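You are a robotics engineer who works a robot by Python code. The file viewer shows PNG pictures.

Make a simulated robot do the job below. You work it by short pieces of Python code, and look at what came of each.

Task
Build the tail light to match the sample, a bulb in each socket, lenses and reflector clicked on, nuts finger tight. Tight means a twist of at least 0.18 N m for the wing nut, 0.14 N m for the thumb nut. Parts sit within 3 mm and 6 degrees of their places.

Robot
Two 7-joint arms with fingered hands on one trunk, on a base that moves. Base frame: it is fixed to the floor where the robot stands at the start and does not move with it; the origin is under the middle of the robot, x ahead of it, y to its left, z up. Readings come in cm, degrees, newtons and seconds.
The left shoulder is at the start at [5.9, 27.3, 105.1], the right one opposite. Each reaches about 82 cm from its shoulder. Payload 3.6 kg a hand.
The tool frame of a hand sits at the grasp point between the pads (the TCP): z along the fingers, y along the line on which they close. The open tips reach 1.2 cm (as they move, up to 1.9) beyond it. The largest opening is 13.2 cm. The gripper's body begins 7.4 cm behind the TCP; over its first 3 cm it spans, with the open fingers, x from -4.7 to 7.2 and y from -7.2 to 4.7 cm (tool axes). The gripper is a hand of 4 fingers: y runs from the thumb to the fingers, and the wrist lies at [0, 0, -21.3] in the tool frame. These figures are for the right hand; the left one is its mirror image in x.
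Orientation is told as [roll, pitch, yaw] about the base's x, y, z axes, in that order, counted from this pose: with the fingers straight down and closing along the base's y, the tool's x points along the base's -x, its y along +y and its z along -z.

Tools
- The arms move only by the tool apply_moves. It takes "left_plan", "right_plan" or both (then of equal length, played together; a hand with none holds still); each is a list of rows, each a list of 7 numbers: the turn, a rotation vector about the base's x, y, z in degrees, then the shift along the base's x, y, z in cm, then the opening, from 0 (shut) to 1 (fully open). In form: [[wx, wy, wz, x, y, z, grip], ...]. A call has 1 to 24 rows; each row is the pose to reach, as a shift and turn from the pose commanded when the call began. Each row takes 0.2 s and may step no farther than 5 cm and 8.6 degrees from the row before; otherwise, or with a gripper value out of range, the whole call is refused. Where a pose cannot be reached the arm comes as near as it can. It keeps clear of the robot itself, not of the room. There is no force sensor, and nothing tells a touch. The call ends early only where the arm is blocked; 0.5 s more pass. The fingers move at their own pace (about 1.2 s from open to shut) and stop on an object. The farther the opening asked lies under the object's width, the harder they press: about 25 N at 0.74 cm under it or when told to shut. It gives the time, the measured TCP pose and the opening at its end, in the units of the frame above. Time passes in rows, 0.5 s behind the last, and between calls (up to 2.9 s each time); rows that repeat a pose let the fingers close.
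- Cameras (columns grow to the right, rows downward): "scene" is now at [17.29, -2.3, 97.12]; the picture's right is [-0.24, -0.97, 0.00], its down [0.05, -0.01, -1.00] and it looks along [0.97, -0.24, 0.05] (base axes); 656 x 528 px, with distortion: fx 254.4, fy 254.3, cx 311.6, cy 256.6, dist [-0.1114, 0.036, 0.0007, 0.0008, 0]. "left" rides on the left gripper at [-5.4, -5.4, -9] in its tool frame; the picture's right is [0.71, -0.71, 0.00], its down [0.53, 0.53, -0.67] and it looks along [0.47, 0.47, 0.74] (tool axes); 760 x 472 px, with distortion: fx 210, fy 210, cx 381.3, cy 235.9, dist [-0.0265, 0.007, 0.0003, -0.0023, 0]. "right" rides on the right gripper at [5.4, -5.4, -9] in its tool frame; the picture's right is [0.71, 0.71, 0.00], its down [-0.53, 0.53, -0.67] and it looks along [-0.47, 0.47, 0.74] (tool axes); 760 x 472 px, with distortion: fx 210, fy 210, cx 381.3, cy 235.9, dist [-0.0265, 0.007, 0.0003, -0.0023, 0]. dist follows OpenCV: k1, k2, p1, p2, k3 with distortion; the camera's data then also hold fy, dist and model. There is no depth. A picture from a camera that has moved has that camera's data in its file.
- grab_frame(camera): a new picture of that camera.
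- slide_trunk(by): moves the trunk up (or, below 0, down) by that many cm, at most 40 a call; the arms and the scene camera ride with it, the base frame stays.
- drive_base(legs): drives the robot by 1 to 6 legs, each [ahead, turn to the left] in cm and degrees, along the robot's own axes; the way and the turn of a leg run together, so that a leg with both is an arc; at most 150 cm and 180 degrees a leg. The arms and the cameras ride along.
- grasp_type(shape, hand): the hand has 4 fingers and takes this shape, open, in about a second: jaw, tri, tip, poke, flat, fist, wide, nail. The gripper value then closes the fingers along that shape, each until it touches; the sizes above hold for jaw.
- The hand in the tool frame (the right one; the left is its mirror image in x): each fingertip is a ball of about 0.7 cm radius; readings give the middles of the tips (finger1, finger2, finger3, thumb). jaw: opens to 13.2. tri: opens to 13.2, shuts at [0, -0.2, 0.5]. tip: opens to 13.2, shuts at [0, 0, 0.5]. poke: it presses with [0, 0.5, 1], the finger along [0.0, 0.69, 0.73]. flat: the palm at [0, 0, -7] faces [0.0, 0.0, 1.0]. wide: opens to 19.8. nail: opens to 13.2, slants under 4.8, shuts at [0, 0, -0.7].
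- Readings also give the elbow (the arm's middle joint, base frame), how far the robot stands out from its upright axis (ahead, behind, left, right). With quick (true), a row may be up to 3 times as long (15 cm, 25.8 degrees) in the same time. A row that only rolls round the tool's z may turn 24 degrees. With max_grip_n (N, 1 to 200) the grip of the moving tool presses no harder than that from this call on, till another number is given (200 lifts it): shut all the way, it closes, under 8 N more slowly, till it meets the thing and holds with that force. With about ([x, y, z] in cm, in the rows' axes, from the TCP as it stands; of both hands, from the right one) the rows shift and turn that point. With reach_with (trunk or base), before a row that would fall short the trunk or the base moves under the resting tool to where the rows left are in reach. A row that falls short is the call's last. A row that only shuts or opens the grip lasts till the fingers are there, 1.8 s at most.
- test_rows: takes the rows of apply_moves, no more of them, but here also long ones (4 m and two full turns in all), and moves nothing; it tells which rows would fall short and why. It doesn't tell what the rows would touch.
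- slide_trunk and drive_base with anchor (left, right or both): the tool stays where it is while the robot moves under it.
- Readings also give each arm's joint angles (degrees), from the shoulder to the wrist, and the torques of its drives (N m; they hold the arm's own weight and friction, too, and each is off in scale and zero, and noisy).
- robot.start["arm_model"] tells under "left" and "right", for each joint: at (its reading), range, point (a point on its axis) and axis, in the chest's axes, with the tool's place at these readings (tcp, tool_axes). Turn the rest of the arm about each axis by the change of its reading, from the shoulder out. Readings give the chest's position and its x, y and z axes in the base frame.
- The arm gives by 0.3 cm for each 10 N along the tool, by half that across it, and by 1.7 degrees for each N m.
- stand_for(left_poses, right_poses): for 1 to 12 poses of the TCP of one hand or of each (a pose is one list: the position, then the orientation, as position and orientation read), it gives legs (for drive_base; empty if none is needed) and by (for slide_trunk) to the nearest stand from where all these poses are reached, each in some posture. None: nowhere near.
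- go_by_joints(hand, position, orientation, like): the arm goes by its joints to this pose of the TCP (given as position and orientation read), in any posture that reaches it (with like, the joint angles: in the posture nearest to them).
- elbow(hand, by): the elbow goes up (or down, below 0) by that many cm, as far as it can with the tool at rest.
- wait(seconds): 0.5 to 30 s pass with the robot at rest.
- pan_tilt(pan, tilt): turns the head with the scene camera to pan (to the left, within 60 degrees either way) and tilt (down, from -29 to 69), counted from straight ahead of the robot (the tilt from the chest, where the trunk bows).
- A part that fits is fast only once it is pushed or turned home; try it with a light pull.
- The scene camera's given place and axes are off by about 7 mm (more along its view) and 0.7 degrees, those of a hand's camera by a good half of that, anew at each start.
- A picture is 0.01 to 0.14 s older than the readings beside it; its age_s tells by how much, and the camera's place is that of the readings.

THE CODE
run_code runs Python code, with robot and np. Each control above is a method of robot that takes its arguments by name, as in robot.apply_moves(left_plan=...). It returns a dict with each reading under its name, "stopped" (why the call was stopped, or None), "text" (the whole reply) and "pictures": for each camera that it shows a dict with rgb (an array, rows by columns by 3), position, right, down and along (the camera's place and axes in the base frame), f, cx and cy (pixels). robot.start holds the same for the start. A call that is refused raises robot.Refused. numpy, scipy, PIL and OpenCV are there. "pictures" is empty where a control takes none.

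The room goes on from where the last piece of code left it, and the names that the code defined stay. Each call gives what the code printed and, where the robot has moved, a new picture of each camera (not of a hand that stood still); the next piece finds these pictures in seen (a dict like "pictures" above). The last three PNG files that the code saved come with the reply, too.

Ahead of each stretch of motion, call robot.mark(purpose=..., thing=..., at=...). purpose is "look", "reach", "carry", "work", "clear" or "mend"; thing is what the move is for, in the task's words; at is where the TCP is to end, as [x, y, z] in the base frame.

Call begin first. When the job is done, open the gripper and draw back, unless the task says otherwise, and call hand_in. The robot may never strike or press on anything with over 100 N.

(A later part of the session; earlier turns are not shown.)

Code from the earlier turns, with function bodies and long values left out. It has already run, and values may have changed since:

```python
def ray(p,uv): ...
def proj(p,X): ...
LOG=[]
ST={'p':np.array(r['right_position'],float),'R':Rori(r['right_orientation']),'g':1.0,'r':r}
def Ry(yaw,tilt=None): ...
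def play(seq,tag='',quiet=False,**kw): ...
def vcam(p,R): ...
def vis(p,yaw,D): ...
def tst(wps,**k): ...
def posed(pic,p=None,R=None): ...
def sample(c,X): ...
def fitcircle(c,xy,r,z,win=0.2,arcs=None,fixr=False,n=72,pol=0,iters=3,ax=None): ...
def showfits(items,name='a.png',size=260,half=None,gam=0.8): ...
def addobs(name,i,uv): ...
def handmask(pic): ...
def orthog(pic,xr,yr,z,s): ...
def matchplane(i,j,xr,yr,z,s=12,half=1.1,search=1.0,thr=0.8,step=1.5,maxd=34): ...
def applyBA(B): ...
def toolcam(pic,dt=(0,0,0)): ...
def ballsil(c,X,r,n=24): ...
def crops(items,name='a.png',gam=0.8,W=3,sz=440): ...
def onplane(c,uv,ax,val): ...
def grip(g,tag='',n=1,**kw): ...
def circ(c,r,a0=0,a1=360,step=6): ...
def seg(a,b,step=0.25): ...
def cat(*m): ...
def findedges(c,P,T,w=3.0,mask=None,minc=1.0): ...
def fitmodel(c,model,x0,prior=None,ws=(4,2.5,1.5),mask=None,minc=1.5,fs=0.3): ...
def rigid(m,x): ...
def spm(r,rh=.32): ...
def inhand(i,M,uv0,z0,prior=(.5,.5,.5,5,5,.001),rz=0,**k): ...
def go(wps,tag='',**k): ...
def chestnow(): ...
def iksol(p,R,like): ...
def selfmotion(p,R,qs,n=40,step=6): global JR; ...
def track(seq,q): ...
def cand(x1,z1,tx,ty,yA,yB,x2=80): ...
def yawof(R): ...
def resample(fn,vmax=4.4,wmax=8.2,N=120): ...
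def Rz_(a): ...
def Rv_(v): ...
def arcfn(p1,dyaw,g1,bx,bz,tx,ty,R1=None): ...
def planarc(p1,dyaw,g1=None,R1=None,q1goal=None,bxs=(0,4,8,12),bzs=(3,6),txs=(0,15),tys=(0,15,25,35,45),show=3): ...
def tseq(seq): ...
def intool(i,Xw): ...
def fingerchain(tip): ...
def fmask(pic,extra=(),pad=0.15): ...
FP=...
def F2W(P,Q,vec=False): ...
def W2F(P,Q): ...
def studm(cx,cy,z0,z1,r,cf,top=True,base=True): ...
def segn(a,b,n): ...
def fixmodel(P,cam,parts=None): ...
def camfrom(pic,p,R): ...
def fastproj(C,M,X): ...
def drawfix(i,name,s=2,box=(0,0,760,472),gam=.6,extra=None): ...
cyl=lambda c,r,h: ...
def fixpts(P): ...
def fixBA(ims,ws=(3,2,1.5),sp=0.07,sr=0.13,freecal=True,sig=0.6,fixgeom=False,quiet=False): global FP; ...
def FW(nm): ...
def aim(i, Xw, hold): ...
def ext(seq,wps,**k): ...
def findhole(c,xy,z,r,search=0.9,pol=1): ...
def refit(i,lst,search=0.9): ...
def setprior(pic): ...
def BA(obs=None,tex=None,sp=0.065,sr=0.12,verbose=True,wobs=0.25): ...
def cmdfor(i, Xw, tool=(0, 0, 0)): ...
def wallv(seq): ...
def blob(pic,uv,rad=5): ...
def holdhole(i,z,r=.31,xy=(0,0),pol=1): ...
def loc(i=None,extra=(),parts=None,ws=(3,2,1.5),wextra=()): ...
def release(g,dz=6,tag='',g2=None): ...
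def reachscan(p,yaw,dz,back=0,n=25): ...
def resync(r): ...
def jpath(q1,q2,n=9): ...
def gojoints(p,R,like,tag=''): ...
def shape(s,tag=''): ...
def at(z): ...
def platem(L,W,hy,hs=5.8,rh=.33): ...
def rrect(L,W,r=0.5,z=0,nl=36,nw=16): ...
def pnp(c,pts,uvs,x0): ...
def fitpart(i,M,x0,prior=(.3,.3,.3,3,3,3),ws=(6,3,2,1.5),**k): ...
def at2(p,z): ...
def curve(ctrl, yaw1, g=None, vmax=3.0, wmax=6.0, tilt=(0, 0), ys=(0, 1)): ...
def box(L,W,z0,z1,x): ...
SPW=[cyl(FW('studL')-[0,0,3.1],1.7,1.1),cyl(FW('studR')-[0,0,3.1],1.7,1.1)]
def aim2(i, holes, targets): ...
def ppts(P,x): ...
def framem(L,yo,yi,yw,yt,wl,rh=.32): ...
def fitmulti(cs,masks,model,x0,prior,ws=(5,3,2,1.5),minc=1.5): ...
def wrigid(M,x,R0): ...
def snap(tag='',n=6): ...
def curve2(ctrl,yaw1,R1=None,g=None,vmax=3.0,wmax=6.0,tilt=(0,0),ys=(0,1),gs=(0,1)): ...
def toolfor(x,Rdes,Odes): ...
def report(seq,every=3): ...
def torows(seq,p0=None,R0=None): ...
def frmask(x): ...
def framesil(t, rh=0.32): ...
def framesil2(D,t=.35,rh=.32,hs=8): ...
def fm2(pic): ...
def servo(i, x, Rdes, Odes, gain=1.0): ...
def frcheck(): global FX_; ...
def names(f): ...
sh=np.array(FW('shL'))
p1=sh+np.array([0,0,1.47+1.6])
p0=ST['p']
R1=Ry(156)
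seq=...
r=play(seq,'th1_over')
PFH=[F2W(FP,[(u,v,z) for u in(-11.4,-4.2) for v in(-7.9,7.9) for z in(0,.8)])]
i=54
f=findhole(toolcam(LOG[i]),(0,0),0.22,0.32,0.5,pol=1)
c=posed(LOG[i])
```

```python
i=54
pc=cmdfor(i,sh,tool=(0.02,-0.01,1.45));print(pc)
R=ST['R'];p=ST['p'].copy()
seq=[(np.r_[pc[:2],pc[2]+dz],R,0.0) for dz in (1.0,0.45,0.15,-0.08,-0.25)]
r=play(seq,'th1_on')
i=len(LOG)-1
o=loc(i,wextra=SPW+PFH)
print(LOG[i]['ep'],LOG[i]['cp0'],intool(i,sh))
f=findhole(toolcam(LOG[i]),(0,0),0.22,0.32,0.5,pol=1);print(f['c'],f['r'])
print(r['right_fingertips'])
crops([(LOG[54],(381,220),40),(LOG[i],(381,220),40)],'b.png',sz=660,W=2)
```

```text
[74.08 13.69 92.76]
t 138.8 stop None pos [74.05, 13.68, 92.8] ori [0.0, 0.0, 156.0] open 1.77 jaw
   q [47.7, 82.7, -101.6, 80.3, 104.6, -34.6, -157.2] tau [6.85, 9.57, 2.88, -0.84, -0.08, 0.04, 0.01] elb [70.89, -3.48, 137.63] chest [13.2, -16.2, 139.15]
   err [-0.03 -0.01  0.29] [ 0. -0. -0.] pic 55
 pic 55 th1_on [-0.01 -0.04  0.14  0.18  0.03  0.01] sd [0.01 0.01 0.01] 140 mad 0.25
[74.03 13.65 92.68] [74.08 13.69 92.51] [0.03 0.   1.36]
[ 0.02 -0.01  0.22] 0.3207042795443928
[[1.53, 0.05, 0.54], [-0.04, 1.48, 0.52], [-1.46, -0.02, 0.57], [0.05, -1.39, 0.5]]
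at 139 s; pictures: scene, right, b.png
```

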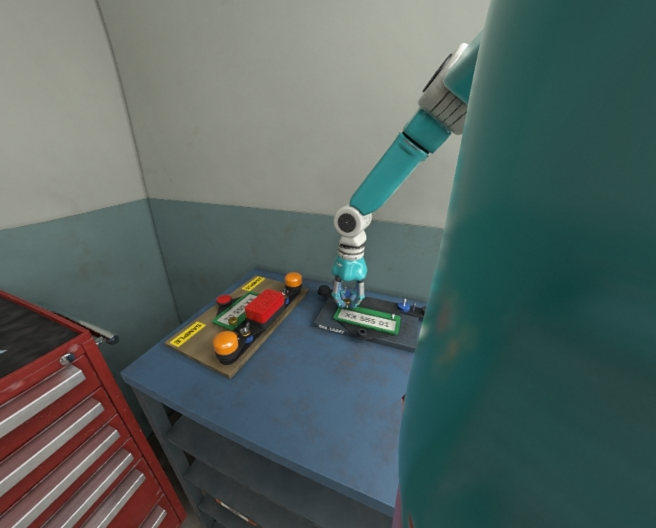

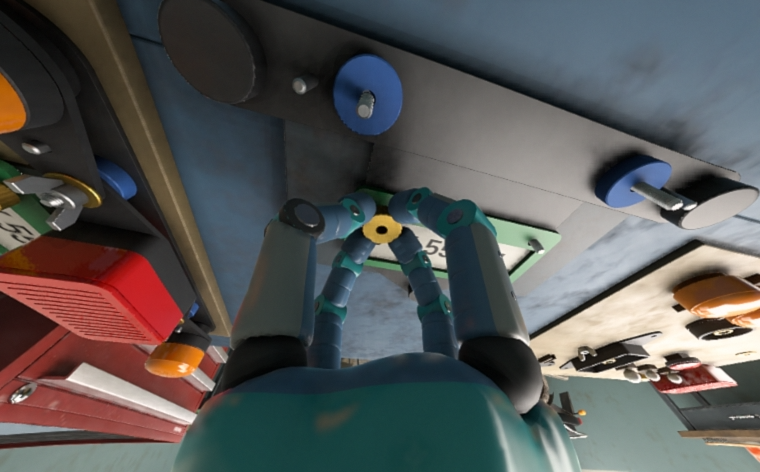

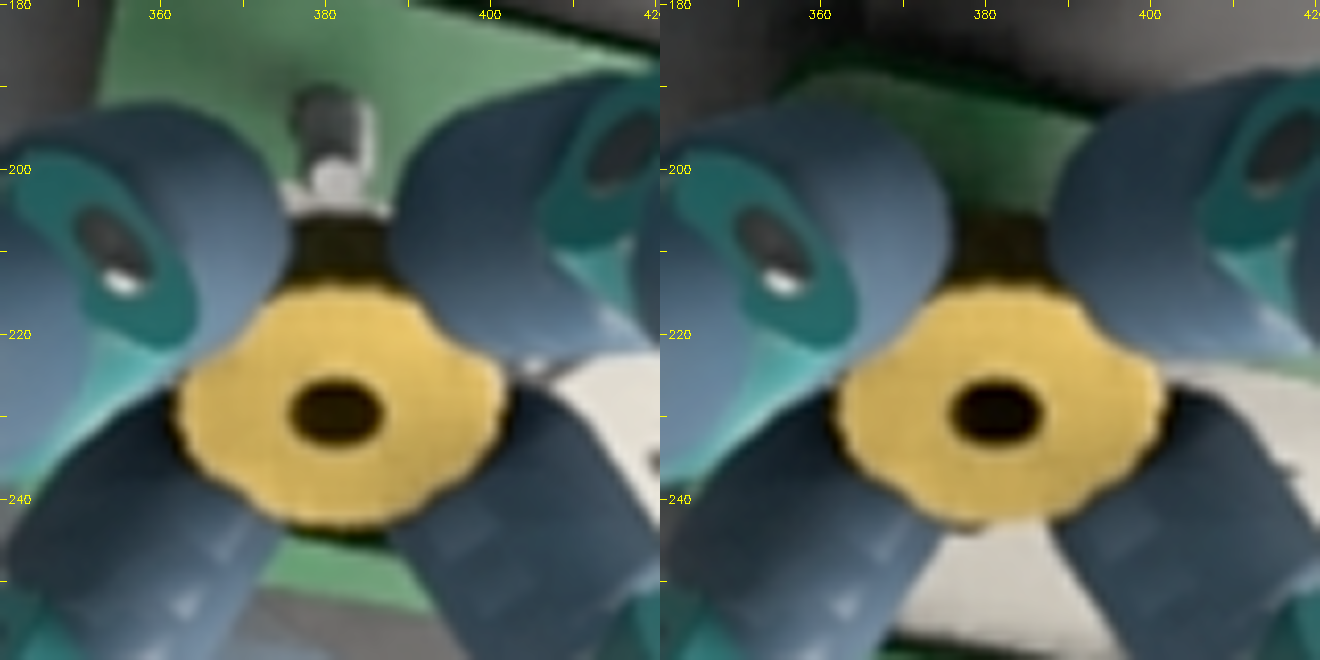

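```python
def roll(dyaw,dz=0.0,g=None,step=22.0,tag='',dxy=(0,0),**kw):
    n=int(np.ceil(abs(dyaw)/step));p=ST['p'].copy();R=ST['R'].copy();g=ST['g'] if g is None else g
    return [(p+np.array([dxy[0],dxy[1],dz])*k/n,Rz_(dyaw*k/n)@R,g) for k in range(1,n+1)]
robot.mark(purpose='work',thing='first thumb nut',at=[float(v) for v in ST['p']-np.array([0,0,0.8])])
seq=roll(-312,dz=-0.1)
print(tseq(seq))
try:
    r=play(seq,'th1_s1')
except robot.Refused as e:
    print('refused',e)
    r=play(roll(-312,dz=0),'th1_s1')
i=len(LOG)-1
o=loc(i,wextra=SPW+PFH)
print(LOG[i]['ep'],LOG[i]['cp0'],intool(i,sh))
f=findhole(toolcam(LOG[i]),(0,0),0.22,0.32,0.5,pol=1);print(f['c'],f['r'])
print(r['right_fingertips'],r["right joints allow a turn about the tool's z of"])
crops([(LOG[55],(381,220),40),(LOG[i],(381,220),40)],'b.png',sz=660,W=2)
```

```text
True
t 142.2 stop None pos [74.08, 13.65, 92.54] ori [0.4, -0.3, -155.9] open 1.73 jaw
   q [63.4, 78.5, -126.9, 79.0, 121.8, -26.2, 146.6] tau [8.76, 7.15, 2.62, -1.96, 0.02, 0.19, 0.0] elb [69.22, 0.21, 139.04] chest [13.19, -16.21, 139.11]
   err [-0.   -0.04  0.13] [-0.49  0.11  0.1 ] pic 56
 pic 56 th1_s1 [-0.06 -0.05  0.04 -0.14  0.02  0.02] sd [0.01 0.01 0.02] 79 mad 0.24
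[74.04 13.63 92.4 ] [74.08 13.69 92.41] [ 0.03 -0.    1.08]
[ 0.03 -0.    0.22] 0.31589545755171833
[[1.53, 0.05, 0.54], [-0.04, 1.48, 0.52], [-1.46, -0.02, 0.57], [0.05, -1.39, 0.5]] [40.0, -320.0]
at 142 s; pictures: scene, right, b.png
```

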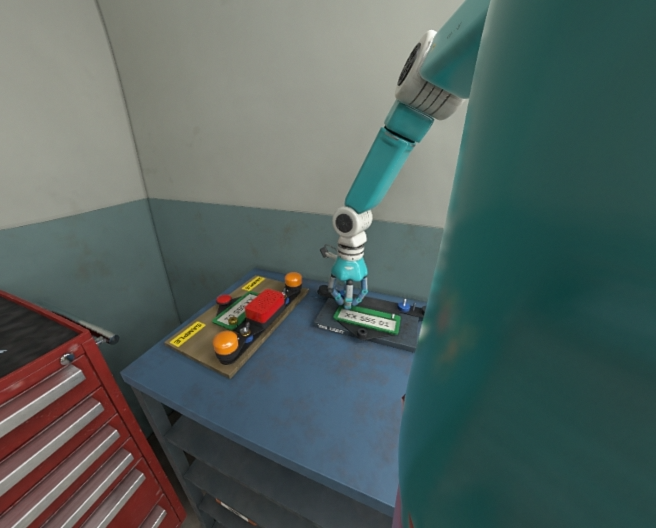

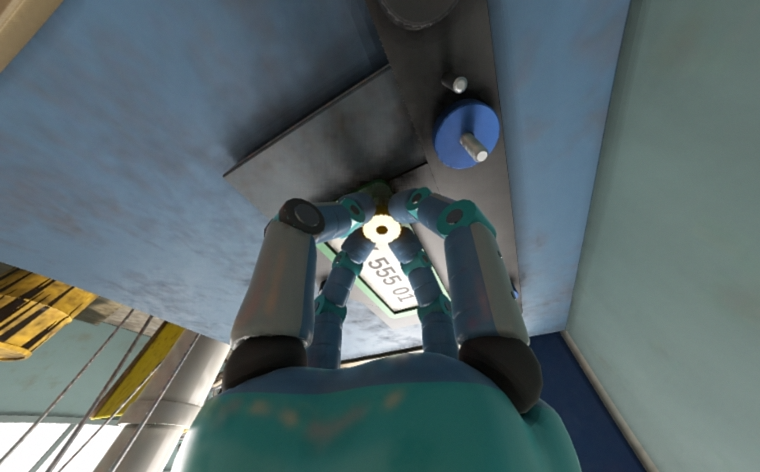

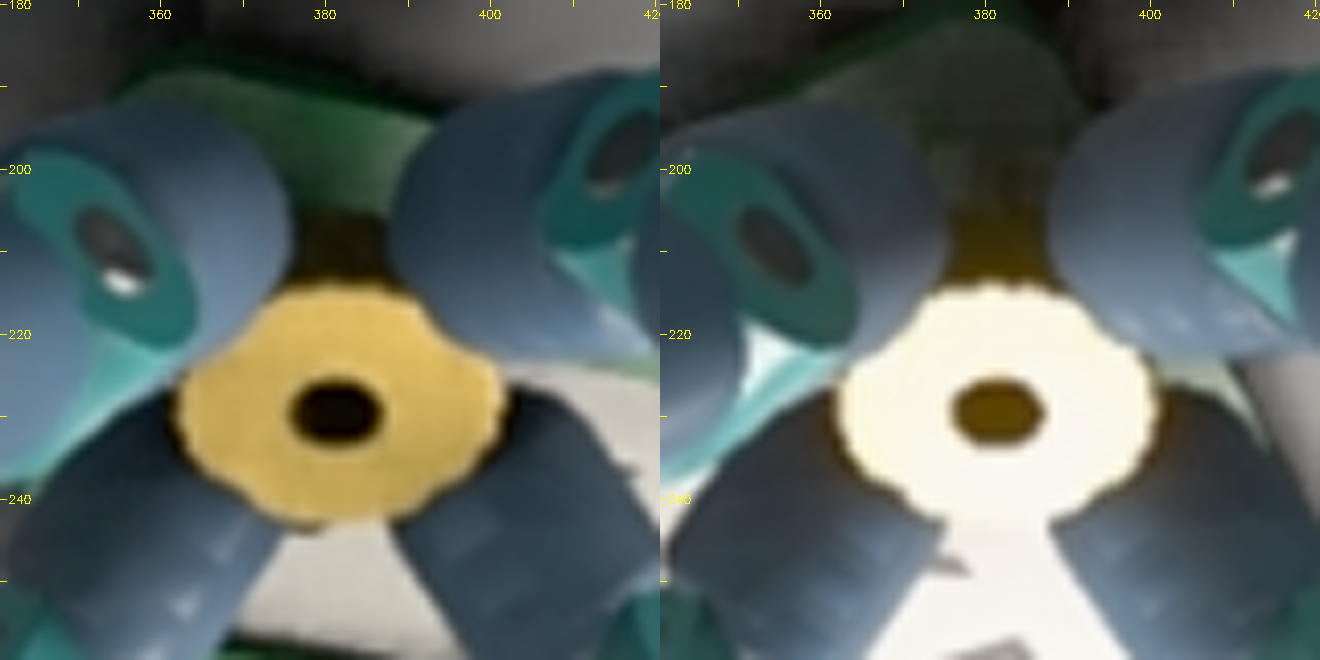

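```python
def rewind(dyaw,gopen,dz=0.0,dxy=(0,0)):
    p=ST['p'].copy();R=ST['R'].copy()
    n=int(np.ceil(abs(dyaw)/23.5))
    seq=[(p.copy(),R.copy(),gopen)]
    seq+=[(p+np.array([dxy[0],dxy[1],dz])*k/n,Rz_(dyaw*k/n)@R,gopen) for k in range(1,n+1)]
    return seq
seq=rewind(322,0.24,dz=0.06,dxy=(-0.01,-0.01))
print(tseq(seq))
r=play(seq,'th1_back')
i=len(LOG)-1
o=loc(i,wextra=SPW+PFH)
print(LOG[i]['ep'],LOG[i]['cp0'],intool(i,sh))
def nutz(i,top,r=0.32,z0=0.25):
    # height of the nut's top from its hole, assumed on the stud's axis
    c=posed(LOG[i]);t=intool(i,top)
    f=findhole(toolcam(LOG[i]),t[:2],z0,r,0.5,pol=1)
    d=np.array(ray(c,f['uv'])).ravel() if not isinstance(ray(c,f['uv']),tuple) else ray(c,f['uv'])[1]
    d=d/np.linalg.norm(d);o=c['position']
    s=((top[:2]-o[:2])@d[:2])/(d[:2]@d[:2]);X=o+s*d
    print('nut top z',round(X[2],3),'Z',round(X[2]-89.69,3),'side',(X[:2]-top[:2]).round(3),'r',round(f['r'],3));return X[2]
for k in (55,56,i): nutz(k,sh)
print(r['right_fingertips'],r["right joints allow a turn about the tool's z of"])
crops([(LOG[55],(381,220),40),(LOG[i],(381,220),40)],'b.png',sz=660,W=2)
for k in range(3):
    g=robot.grab_frame(camera='right');print([kk for kk in g.keys()][:30] if k==0 else '',g.get('right_joint torques'))
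```

```text
True
t 146.4 stop None pos [74.04, 13.59, 92.67] ori [0.2, 0.0, 165.8] open 3.15 jaw
   q [39.5, 82.4, -89.6, 79.5, 99.5, -38.6, -166.0] tau [6.91, 11.62, 3.26, -0.3, -0.07, 0.02, -0.07] elb [71.11, -4.86, 136.36] chest [13.14, -16.22, 139.32]
   err [-0.03 -0.09  0.2 ] [-0.19  0.05 -0.2 ] pic 57
 pic 57 th1_back [ 0.06 -0.06  0.04  0.16  0.05 -0.08] sd [0.01 0.01 0.01] 181 mad 0.45
[74.1  13.63 92.5 ] [74.07 13.68 92.47] [-0.04  0.    1.18]
nut top z 92.46 Z 2.77 side [-0.    0.01] r 0.322
nut top z 92.168 Z 2.478 side [ 0. -0.] r 0.317
nut top z 92.004 Z 2.314 side [ 0.03 -0.05] r 0.312
[[2.18, 0.06, 0.44], [0.08, 2.22, 0.51], [-2.15, 0.04, 0.5], [-0.01, -2.17, 0.51]] [360.0, 0.0]
['stopped', 'text', 'taken', 'pictures'] None
 None
 None
at 146 s; pictures: scene, right, b.png
```

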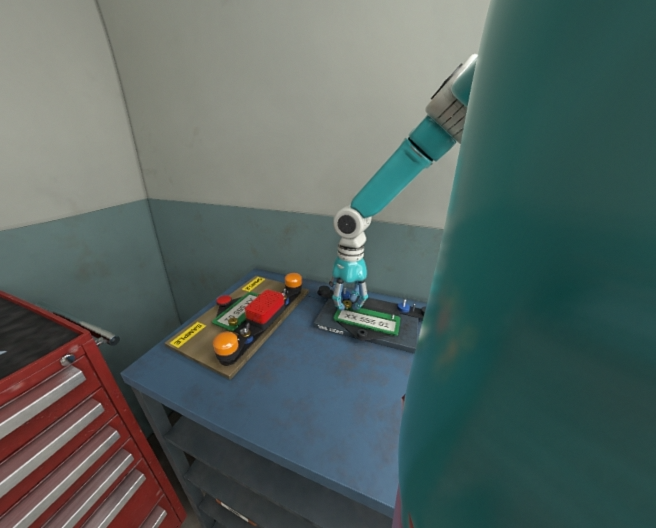

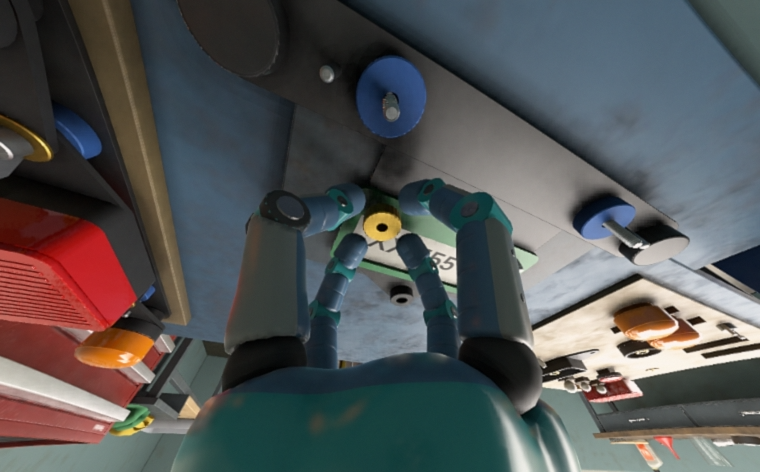

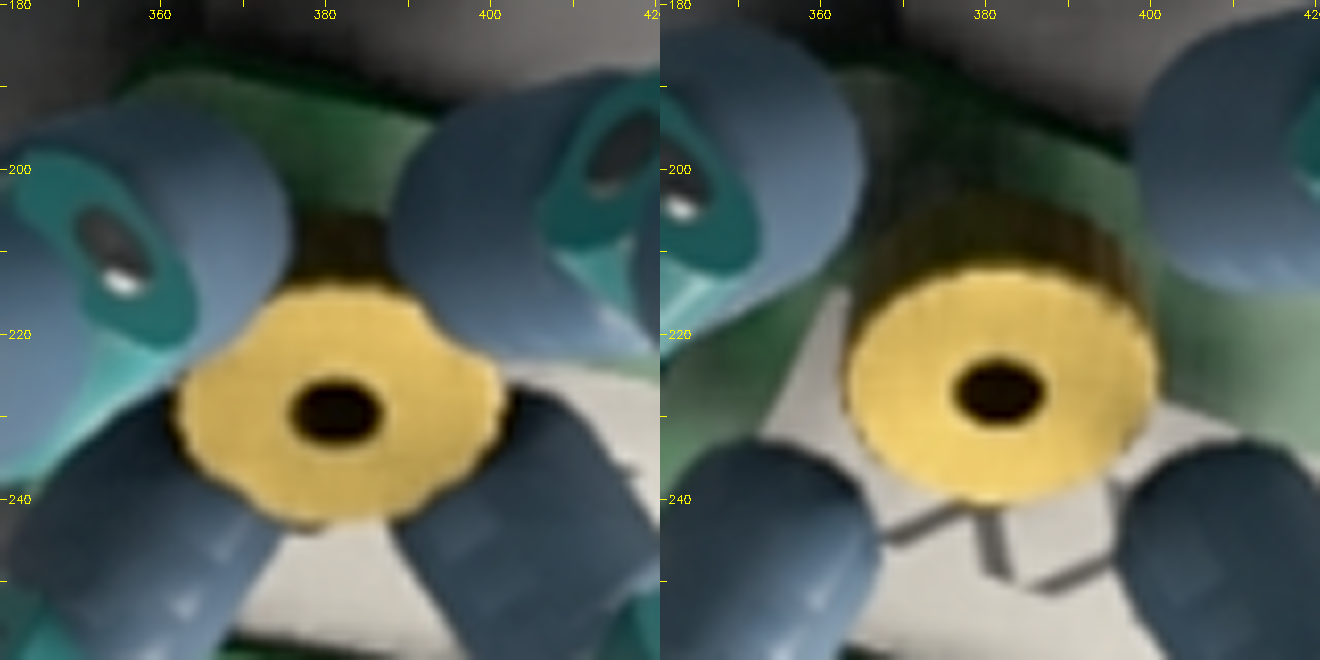

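```python
i=57
o=loc(i,wextra=SPW+PFH,ws=(2,1.5,1.2))
print(LOG[i]['ep'],intool(i,sh));nutz(i,sh)
drawfix(i,'a.png',s=2)
for k in (54,55,56,57): print(k,LOG[k]['r']['right_position'],LOG[k]['ep'],LOG[k]['cp'],LOG[k]['cp0'])
```

```text
pic 57 th1_back [ 0.06 -0.06  0.04  0.18  0.05 -0.06] sd [0.01 0.01 0.01] 179 mad 0.37
[74.1  13.63 92.51] [-0.04  0.    1.18]
nut top z 92.006 Z 2.316 side [ 0.03 -0.06] r 0.312
54 [73.99, 13.58, 94.59] [74.01 13.59 94.41] [74.04 13.66 94.38] [74.06 13.64 94.39]
55 [74.05, 13.68, 92.8] [74.03 13.65 92.68] [74.05 13.69 92.55] [74.08 13.69 92.51]
56 [74.08, 13.65, 92.54] [74.04 13.63 92.4 ] [74.1  13.69 92.36] [74.08 13.69 92.41]
57 [74.04, 13.59, 92.67] [74.1  13.63 92.51] [74.04 13.69 92.47] [74.07 13.68 92.47]
at 146 s; pictures: a.png
```

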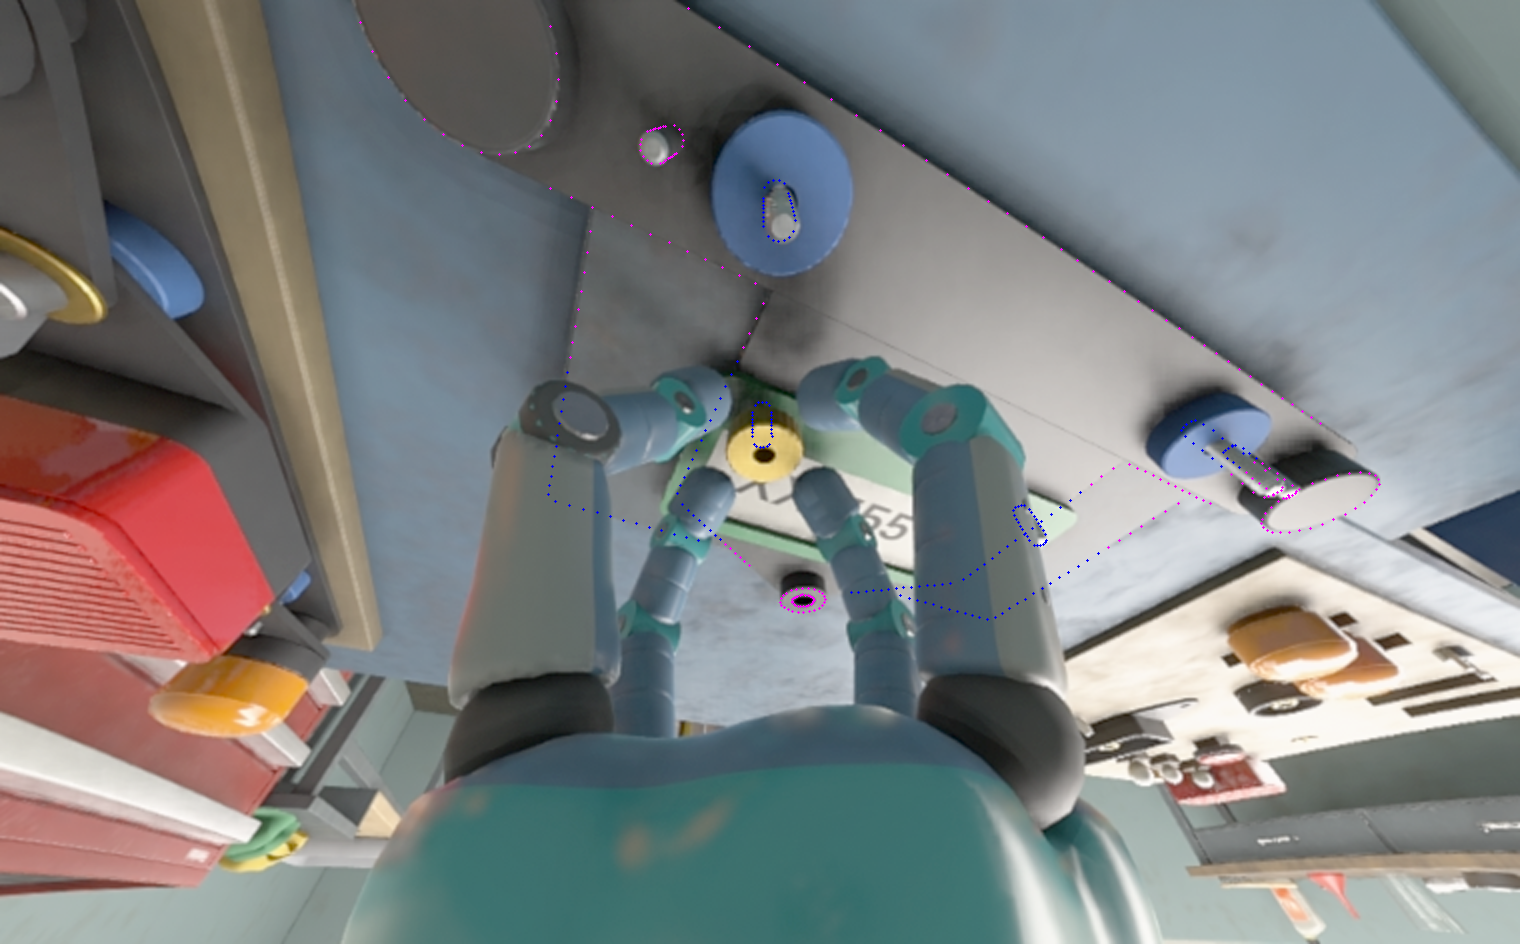

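```python
p=ST['p']+np.array([-0.02,0.0,-0.14]);R=ST['R'].copy()
seq=[(p,R,0.2),(p.copy(),R.copy(),0.0)]
sv=dict(ST);ST.update(p=p,R=R,g=0.0);seq+=roll(-322,dz=-0.3,step=23);ST.update(sv)
print(len(seq),tseq(seq))
r=play(seq,'th1_s2')
i=len(LOG)-1
o=loc(i,wextra=SPW+PFH)
print(LOG[i]['ep'],LOG[i]['cp0'],intool(i,sh),yawof(LOG[i]['eR'])-yawof(ST['R']))
nutz(i,sh)
print(r['right_fingertips'],r["right joints allow a turn about the tool's z of"])
crops([(LOG[56],(381,220),40),(LOG[i],(381,220),40)],'b.png',sz=660,W=2)
```

```text
16 True
t 151.0 stop None pos [73.95, 13.71, 92.34] ori [-0.3, 0.1, -156.3] open 1.75 jaw
   q [64.1, 78.3, -128.3, 79.5, 122.0, -24.8, 147.1] tau [8.03, 7.22, 1.41, -1.74, -0.18, 0.16, 0.01] elb [69.43, 0.46, 139.37] chest [13.17, -16.34, 138.97]
   err [-0.1   0.03  0.31] [ 0.31  0.03 -0.3 ] pic 58
 pic 58 th1_s2 [-0.07 -0.1   0.04 -0.14  0.01 -0.01] sd [0.01 0.01 0.02] 82 mad 0.24
[73.96 13.6  92.1 ] [74.05 13.68 92.03] [0.11 0.01 0.78] -0.30864272402882875
nut top z 91.913 Z 2.223 side [ 0.02 -0.01] r 0.314
[[1.49, 0.04, 0.54], [-0.02, 1.6, 0.4], [-1.49, 0.04, 0.42], [-0.02, -1.38, 0.5]] [40.0, -320.0]
at 151 s; pictures: scene, right, b.png
```

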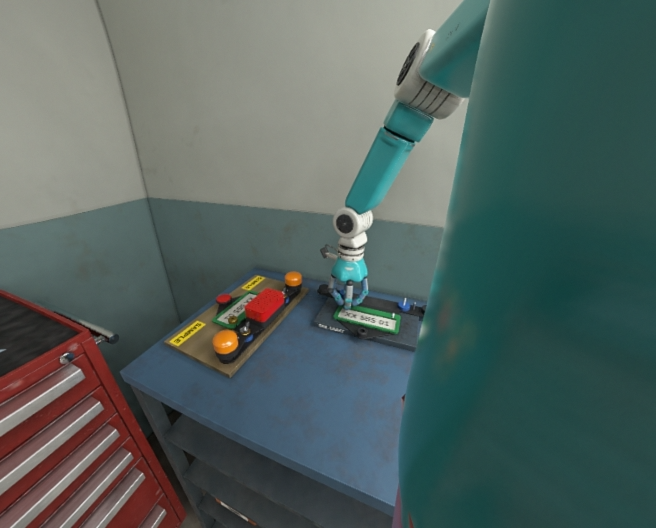

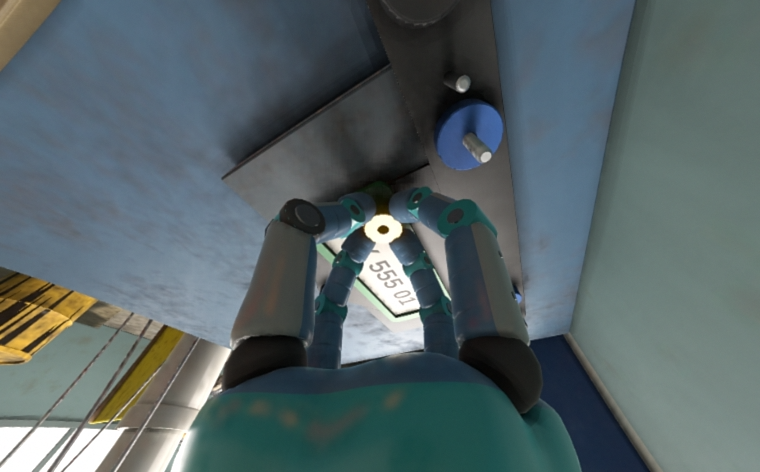

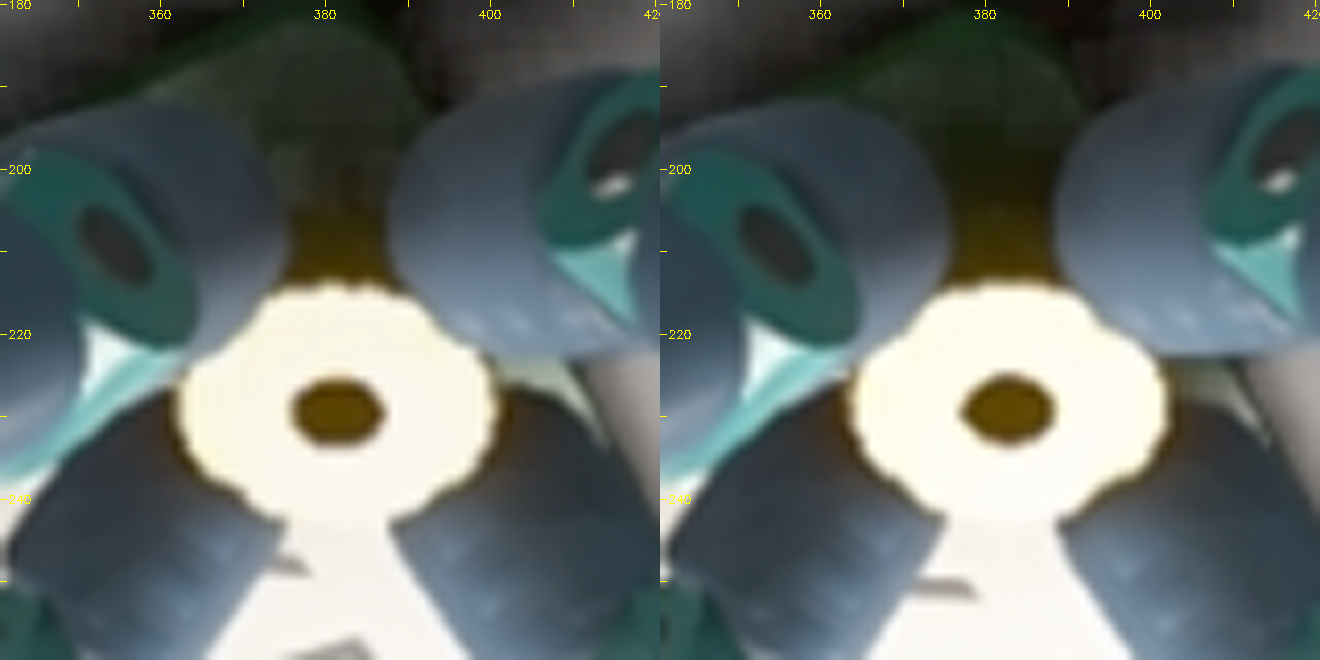

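```python
def regrip(dyaw,gopen,dz=0.0,dxy=(0,0),tag='',**kw):
    seq=rewind(dyaw,gopen,dz,dxy)
    seq.append((seq[-1][0].copy(),seq[-1][1].copy(),0.0))
    return play(seq,tag,**kw)
def nutstat(top,wex=None):
    i=len(LOG)-1;r=ST['r']
    loc(i,wextra=SPW+PFH if wex is None else wex)
    print('  ep',LOG[i]['ep'],'cmd',LOG[i]['cp0'],'stud in tool',intool(i,top),'yaw lag',round((yawof(LOG[i]['eR'])-yawof(ST['R'])+180)%360-180,2))
    nutz(i,top);print('  tips',r['right_fingertips'],'tau7',r['right_joint torques'][6])
    return i
r=regrip(322,0.23,dz=0.12,tag='th1_g3')
nutstat(sh)
r=play(roll(-230,dz=-0.18,step=23),'th1_s3a')
i=nutstat(sh)
```

```text
t 156.3 stop None pos [74.01, 13.61, 92.47] ori [0.1, 0.2, 165.8] open 1.77 jaw
   q [40.8, 82.5, -91.5, 79.8, 100.1, -38.1, -165.8] tau [6.81, 9.86, 3.39, -0.48, 0.14, -0.04, -0.02] elb [71.3, -4.54, 136.28] chest [13.31, -16.22, 139.01]
   err [-0.04 -0.07  0.32] [-0.15 -0.17 -0.2 ] pic 59
 pic 59 th1_g3 [-0.02 -0.07  0.07  0.12  0.06 -0.07] sd [0.01 0.01 0.01] 173 mad 0.33
  ep [74.04 13.6  92.24] cmd [74.05 13.68 92.15] stud in tool [ 0.01 -0.04  0.91] yaw lag -0.17
nut top z 91.948 Z 2.258 side [ 0.04 -0.06] r 0.322
  tips [[1.49, 0.04, 0.54], [0.03, 1.61, 0.56], [-1.49, 0.04, 0.42], [-0.06, -1.45, 0.44]] tau7 -0.02
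t 159.1 stop None pos [74.02, 13.62, 92.29] ori [-0.1, -0.1, -64.0] open 1.73 jaw
   q [53.8, 81.3, -111.3, 79.7, 109.7, -31.2, 60.9] tau [7.82, 8.01, 3.56, -1.56, 0.08, 0.34, -0.05] elb [70.4, -2.04, 137.73] chest [13.28, -16.42, 138.84]
   err [-0.03 -0.06  0.32] [-0.13  0.05 -0.  ] pic 60
 pic 60 th1_s3a [ 0.03 -0.06  0.05 -0.09 -0.1   0.04] sd [0.01 0.01 0.01] 148 mad 0.30
  ep [74.08 13.63 92.08] cmd [74.05 13.68 91.97] stud in tool [ 0.02 -0.01  0.75] yaw lag 0.04
nut top z 91.831 Z 2.141 side [-0.01 -0.02] r 0.325
  tips [[1.44, 0.01, 0.46], [0.01, 1.48, 0.49], [-1.49, 0.04, 0.42], [-0.06, -1.45, 0.44]] tau7 -0.05
at 159 s; pictures: scene, right
```

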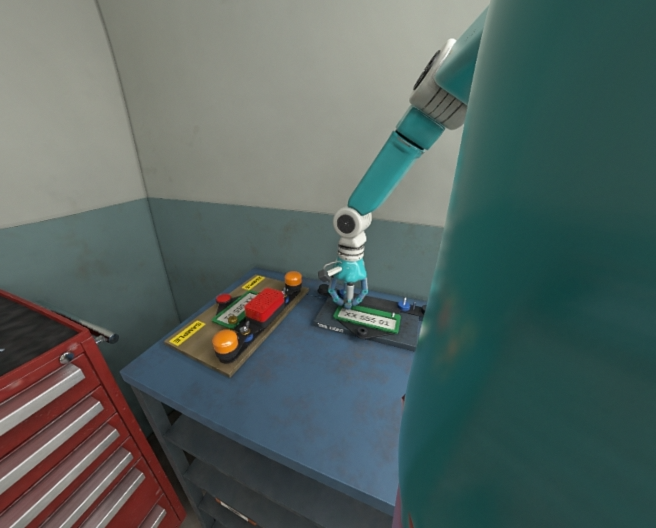

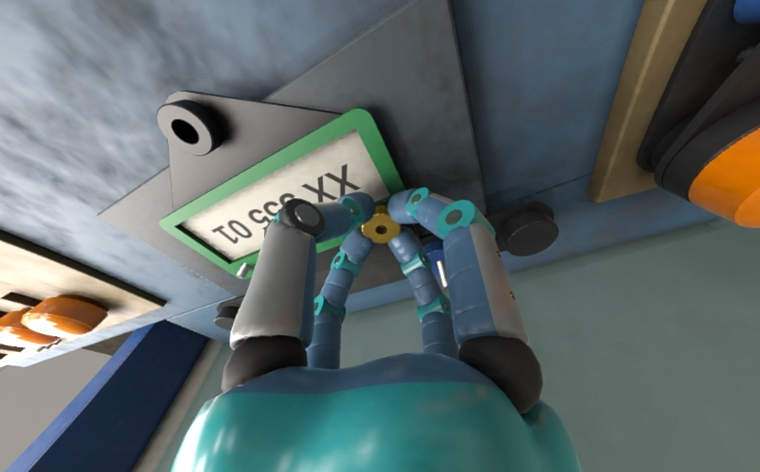

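```python
r=play(roll(-96,dz=-0.04,step=20),'th1_s3b')
i=nutstat(sh)
crops([(LOG[58],(381,220),50),(LOG[i],(381,220),50)],'b.png',sz=660,W=2,gam=0.6)
```

```text
t 160.4 stop None pos [74.05, 13.62, 92.26] ori [-0.2, 0.1, -160.0] open 1.74 jaw
   q [63.0, 78.2, -127.2, 79.1, 121.6, -25.0, 150.9] tau [7.7, 6.17, 1.61, -0.32, 0.07, -0.21, 0.04] elb [69.48, 0.35, 138.94] chest [13.1, -16.31, 139.15]
   err [-0.   -0.06  0.33] [ 0.22 -0.03  0.  ] pic 61
 pic 61 th1_s3b [-0.   -0.07  0.1  -0.06 -0.1   0.08] sd [0.01 0.01 0.02] 83 mad 0.24
  ep [74.05 13.6  92.07] cmd [74.05 13.68 91.93] stud in tool [ 0.02 -0.04  0.75] yaw lag 0.08
nut top z 91.855 Z 2.165 side [ 0.03 -0.01] r 0.321
  tips [[1.48, 0.0, 0.41], [0.01, 1.48, 0.49], [-1.49, 0.04, 0.42], [-0.03, -1.43, 0.49]] tau7 0.04
at 160 s; pictures: scene, right, b.png
```

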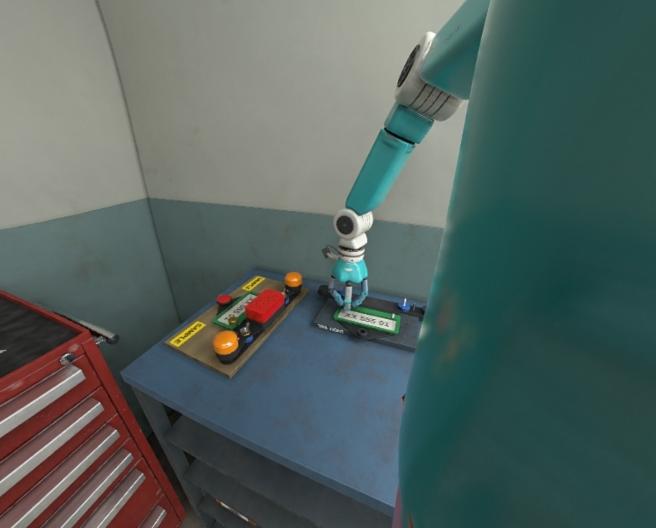

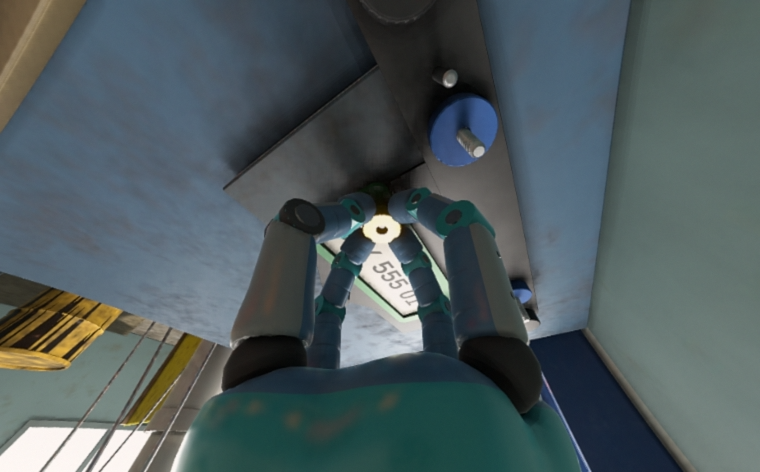

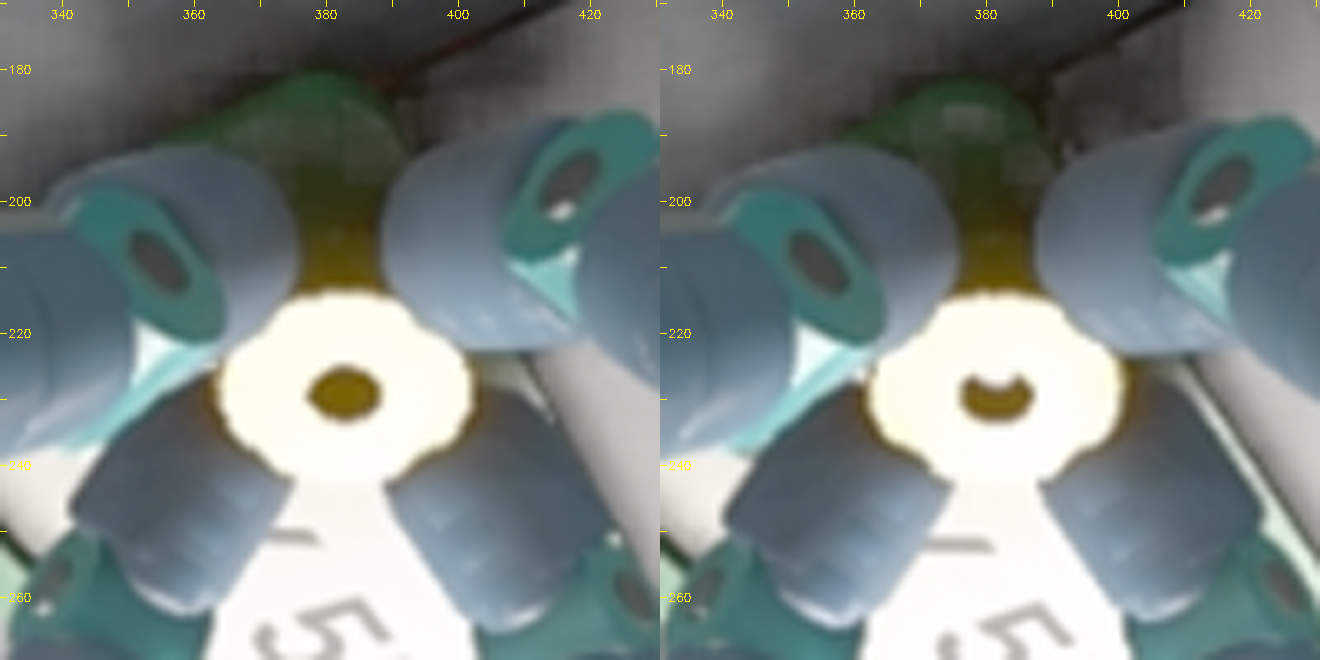

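```python
def studov(i,top):
    c=posed(LOG[i]);a=np.arange(16)*np.pi/8
    return proj(c,top[None]+0.2*np.c_[np.cos(a),np.sin(a),0*a])
crops([(LOG[k],(381,225),24,[studov(k,sh)]) for k in (55,56,58,59,60,61)],'a.png',gam=0.7)
for k in range(53,62): print(k,LOG[k]['tag'],LOG[k]['r']['right_joint torques'],LOG[k]['r']['right_opening'],LOG[k].get('age_s'))
print(ST['r']['text'])
```

```text
53 th1_grip [-2.23, 12.05, -2.74, 0.28, 0.04, 0.0, -0.05] 1.72 0.039
54 th1_over [6.71, 9.37, 3.45, -0.87, 0.05, -0.1, -0.06] 1.77 0.042
55 th1_on [6.85, 9.57, 2.88, -0.84, -0.08, 0.04, 0.01] 1.77 0.05
56 th1_s1 [8.76, 7.15, 2.62, -1.96, 0.02, 0.19, 0.0] 1.73 0.037
57 th1_back [6.91, 11.62, 3.26, -0.3, -0.07, 0.02, -0.07] 3.15 0.037
58 th1_s2 [8.03, 7.22, 1.41, -1.74, -0.18, 0.16, 0.01] 1.75 0.036
59 th1_g3 [6.81, 9.86, 3.39, -0.48, 0.14, -0.04, -0.02] 1.77 0.048
60 th1_s3a [7.82, 8.01, 3.56, -1.56, 0.08, 0.34, -0.05] 1.73 0.037
61 th1_s3b [7.7, 6.17, 1.61, -0.32, 0.07, -0.21, 0.04] 1.74 0.049
time_s: 160.4
left_position: [14.57, 25.46, 150.43]
left_orientation: [0.0, 0.1, 88.5]
left_opening: 13.18
left_shape: jaw
left_fingertips: [[-7.28, -0.04, 0.48], [0.01, 7.33, 0.48], [7.33, -0.03, 0.52], [-0.01, -7.22, 0.51]]
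left_joint angles: [120.6, 22.5, -61.4, 56.5, -68.6, 115.3, -21.2]
left_joint torques: [11.93, 7.01, 3.42, -1.83, 0.05, -0.08, -0.09]
left_elbow: [-8.41, 14.15, 158.46]
right_position: [74.05, 13.62, 92.26]
right_orientation: [-0.2, 0.1, -160.0]
right_opening: 1.74
right_shape: jaw
right_fingertips: [[1.48, 0.0, 0.41], [0.01, 1.48, 0.49], [-1.49, 0.04, 0.42], [-0.03, -1.43, 0.49]]
right_joint angles: [63.0, 78.2, -127.2, 79.1, 121.6, -25.0, 150.9]
right_joint torques: [7.7, 6.17, 1.61, -0.32, 0.07, -0.21, 0.04]
right_elbow: [69.48, 0.35, 138.94]
right joints allow a turn about the tool's z of: [40.0, -330.0]
trunk travel left (down, up): [-66.9, 0.7]
robot x, y, heading: [13.53, -16.48, 88.3]
stands out: [49.9, 26.1, 34.2, 65.1]
chest position: [13.1, -16.31, 139.15]
chest axes: [[0.0279, 0.9996, -0.0003], [-0.9996, 0.0279, 0.0001], [0.0001, 0.0003, 1.0]]
head pan, tilt: [-60.0, 25.1]
at 160 s; pictures: a.png
```

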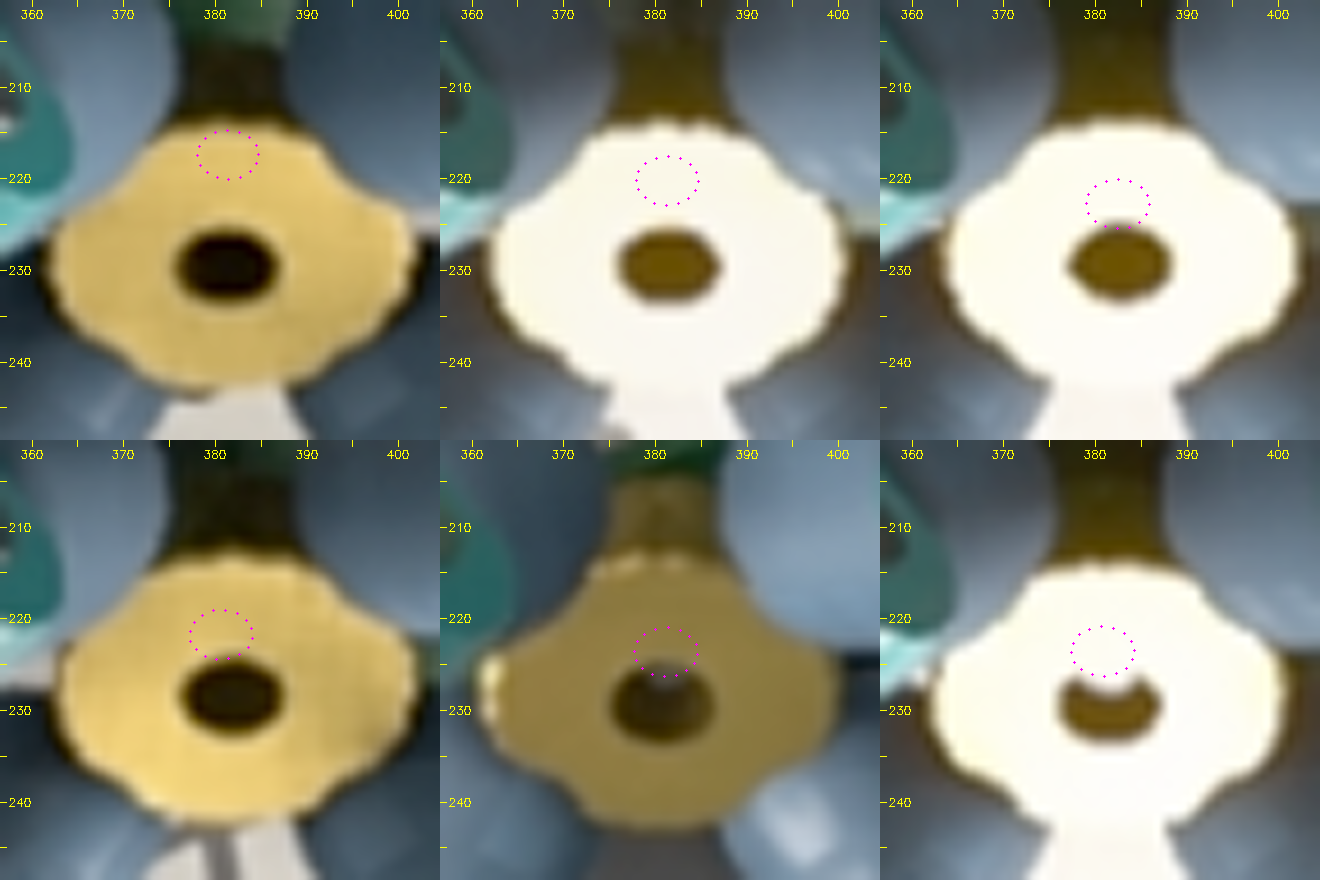

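```python
r=regrip(324,0.23,dz=0.12,dxy=(0.0,0.01),tag='th1_g4',max_grip_n=15)
nutstat(sh)
r=play(roll(-160,dz=-0.07,step=23),'th1_s4a')
i=nutstat(sh)
crops([(LOG[k],(381,225),24,[studov(k,sh)]) for k in (59,i-1,i)],'a.png',gam=0.7)
```

```text
t 165.5 stop None pos [73.95, 13.64, 92.3] ori [0.1, 0.1, 163.9] open 1.47 jaw
   q [40.4, 82.6, -90.7, 79.9, 99.6, -38.4, -163.6] tau [6.65, 10.05, 3.42, -0.79, 0.11, 0.05, -0.09] elb [71.21, -4.55, 136.04] chest [13.18, -16.14, 138.89]
   err [-0.1  -0.05  0.25] [-0.12 -0.07 -0.1 ] pic 62
 pic 62 th1_g4 [-0.03 -0.04  0.09  0.1   0.03 -0.01] sd [0.01 0.01 0.01] 173 mad 0.33
  ep [74.01 13.67 92.15] cmd [74.05 13.69 92.05] stud in tool [0.06 0.02 0.83] yaw lag -0.06
nut top z 91.832 Z 2.142 side [ 0.03 -0.06] r 0.322
  tips [[1.54, 0.07, 0.52], [0.04, 1.63, 0.6], [-1.49, 0.04, 0.42], [0.0, -1.47, 0.68]] tau7 -0.09
t 167.4 stop None pos [73.94, 13.62, 92.15] ori [-0.2, 0.2, 3.9] open 1.56 jaw
   q [47.2, 81.8, -101.7, 79.1, 105.4, -34.4, -5.9] tau [8.89, 7.86, 4.09, 0.18, 0.38, 0.29, 0.01] elb [70.58, -3.15, 137.21] chest [13.33, -16.29, 139.19]
   err [-0.11 -0.07  0.17] [-0.21  0.19 -0.1 ] pic 63
 pic 63 th1_s4a [ 0.06 -0.01 -0.03 -0.05 -0.09 -0.05] sd [0.01 0.02 0.02] 67 mad 0.15
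  ep [74.11 13.65 91.93] cmd [74.05 13.69 91.98] stud in tool [ 0.05 -0.01  0.61] yaw lag -0.1
nut top z 91.712 Z 2.022 side [-0.03  0.02] r 0.331
  tips [[1.54, -0.04, 0.47], [-0.02, 1.57, 0.53], [-1.37, -0.01, 0.41], [-0.03, -1.4, 0.46]] tau7 0.01
at 167 s; pictures: scene, right, a.png
```

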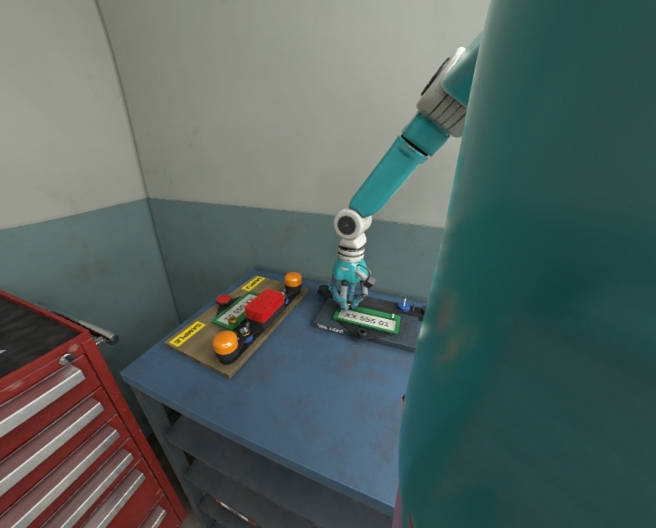

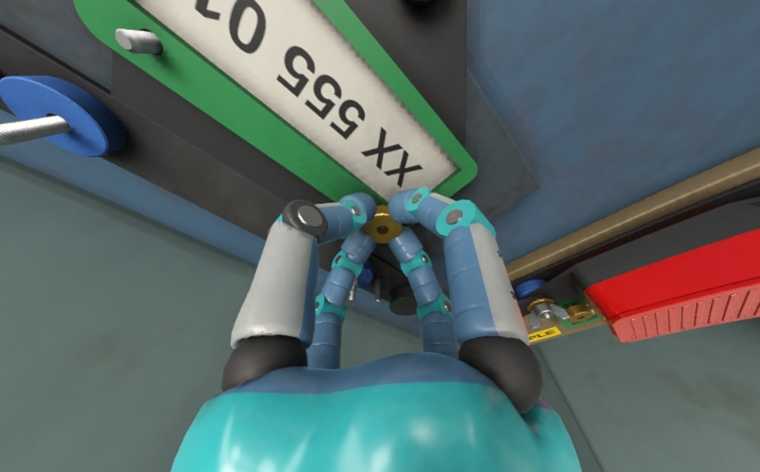

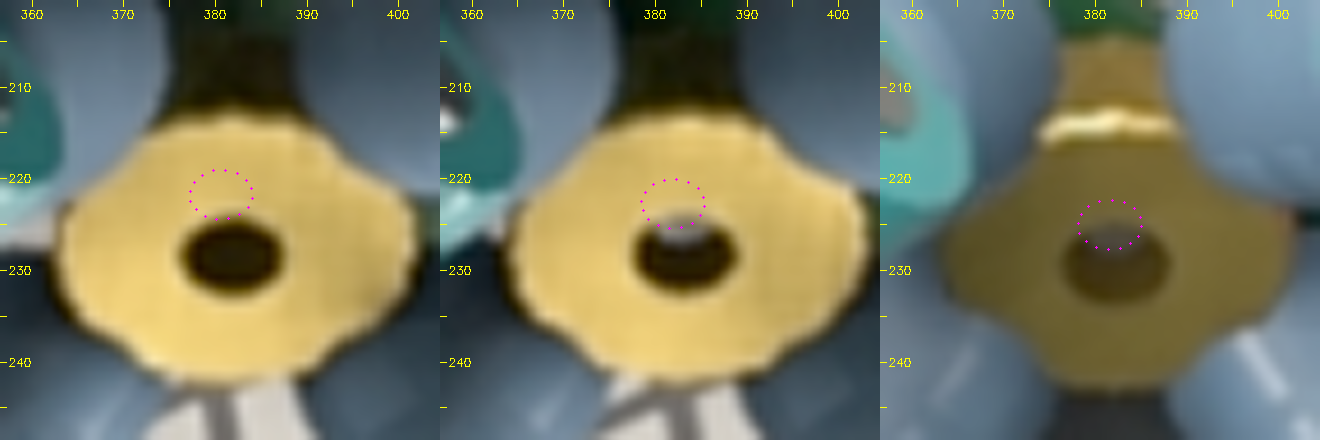

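```python
r=play(roll(-164,dz=-0.1,step=21),'th1_s4b')
i=nutstat(sh)
crops([(LOG[k],(381,225),24,[studov(k,sh)]) for k in (61,i-1,i)],'a.png',gam=0.7)
```

```text
t 169.4 stop None pos [74.02, 13.51, 92.2] ori [0.1, -0.1, -160.2] open 1.54 jaw
   q [63.2, 77.8, -127.5, 78.6, 122.6, -25.5, 150.4] tau [7.92, 7.49, 1.16, -1.54, -0.21, -0.03, 0.02] elb [69.11, 0.68, 139.01] chest [13.16, -16.25, 139.09]
   err [-0.03 -0.18  0.32] [-0.13  0.06 -0.2 ] pic 64
 pic 64 th1_s4b [-0.07 -0.03  0.09 -0.1  -0.01 -0.04] sd [0.01 0.01 0.02] 87 mad 0.22
  ep [74.   13.62 92.01] cmd [74.05 13.69 91.88] stud in tool [ 0.06 -0.    0.69] yaw lag -0.14
nut top z 91.806 Z 2.116 side [ 0.03 -0.01] r 0.321
  tips [[1.54, -0.04, 0.47], [0.02, 1.49, 0.58], [-1.37, -0.01, 0.41], [-0.03, -1.4, 0.46]] tau7 0.02
at 169 s; pictures: scene, right, a.png
```

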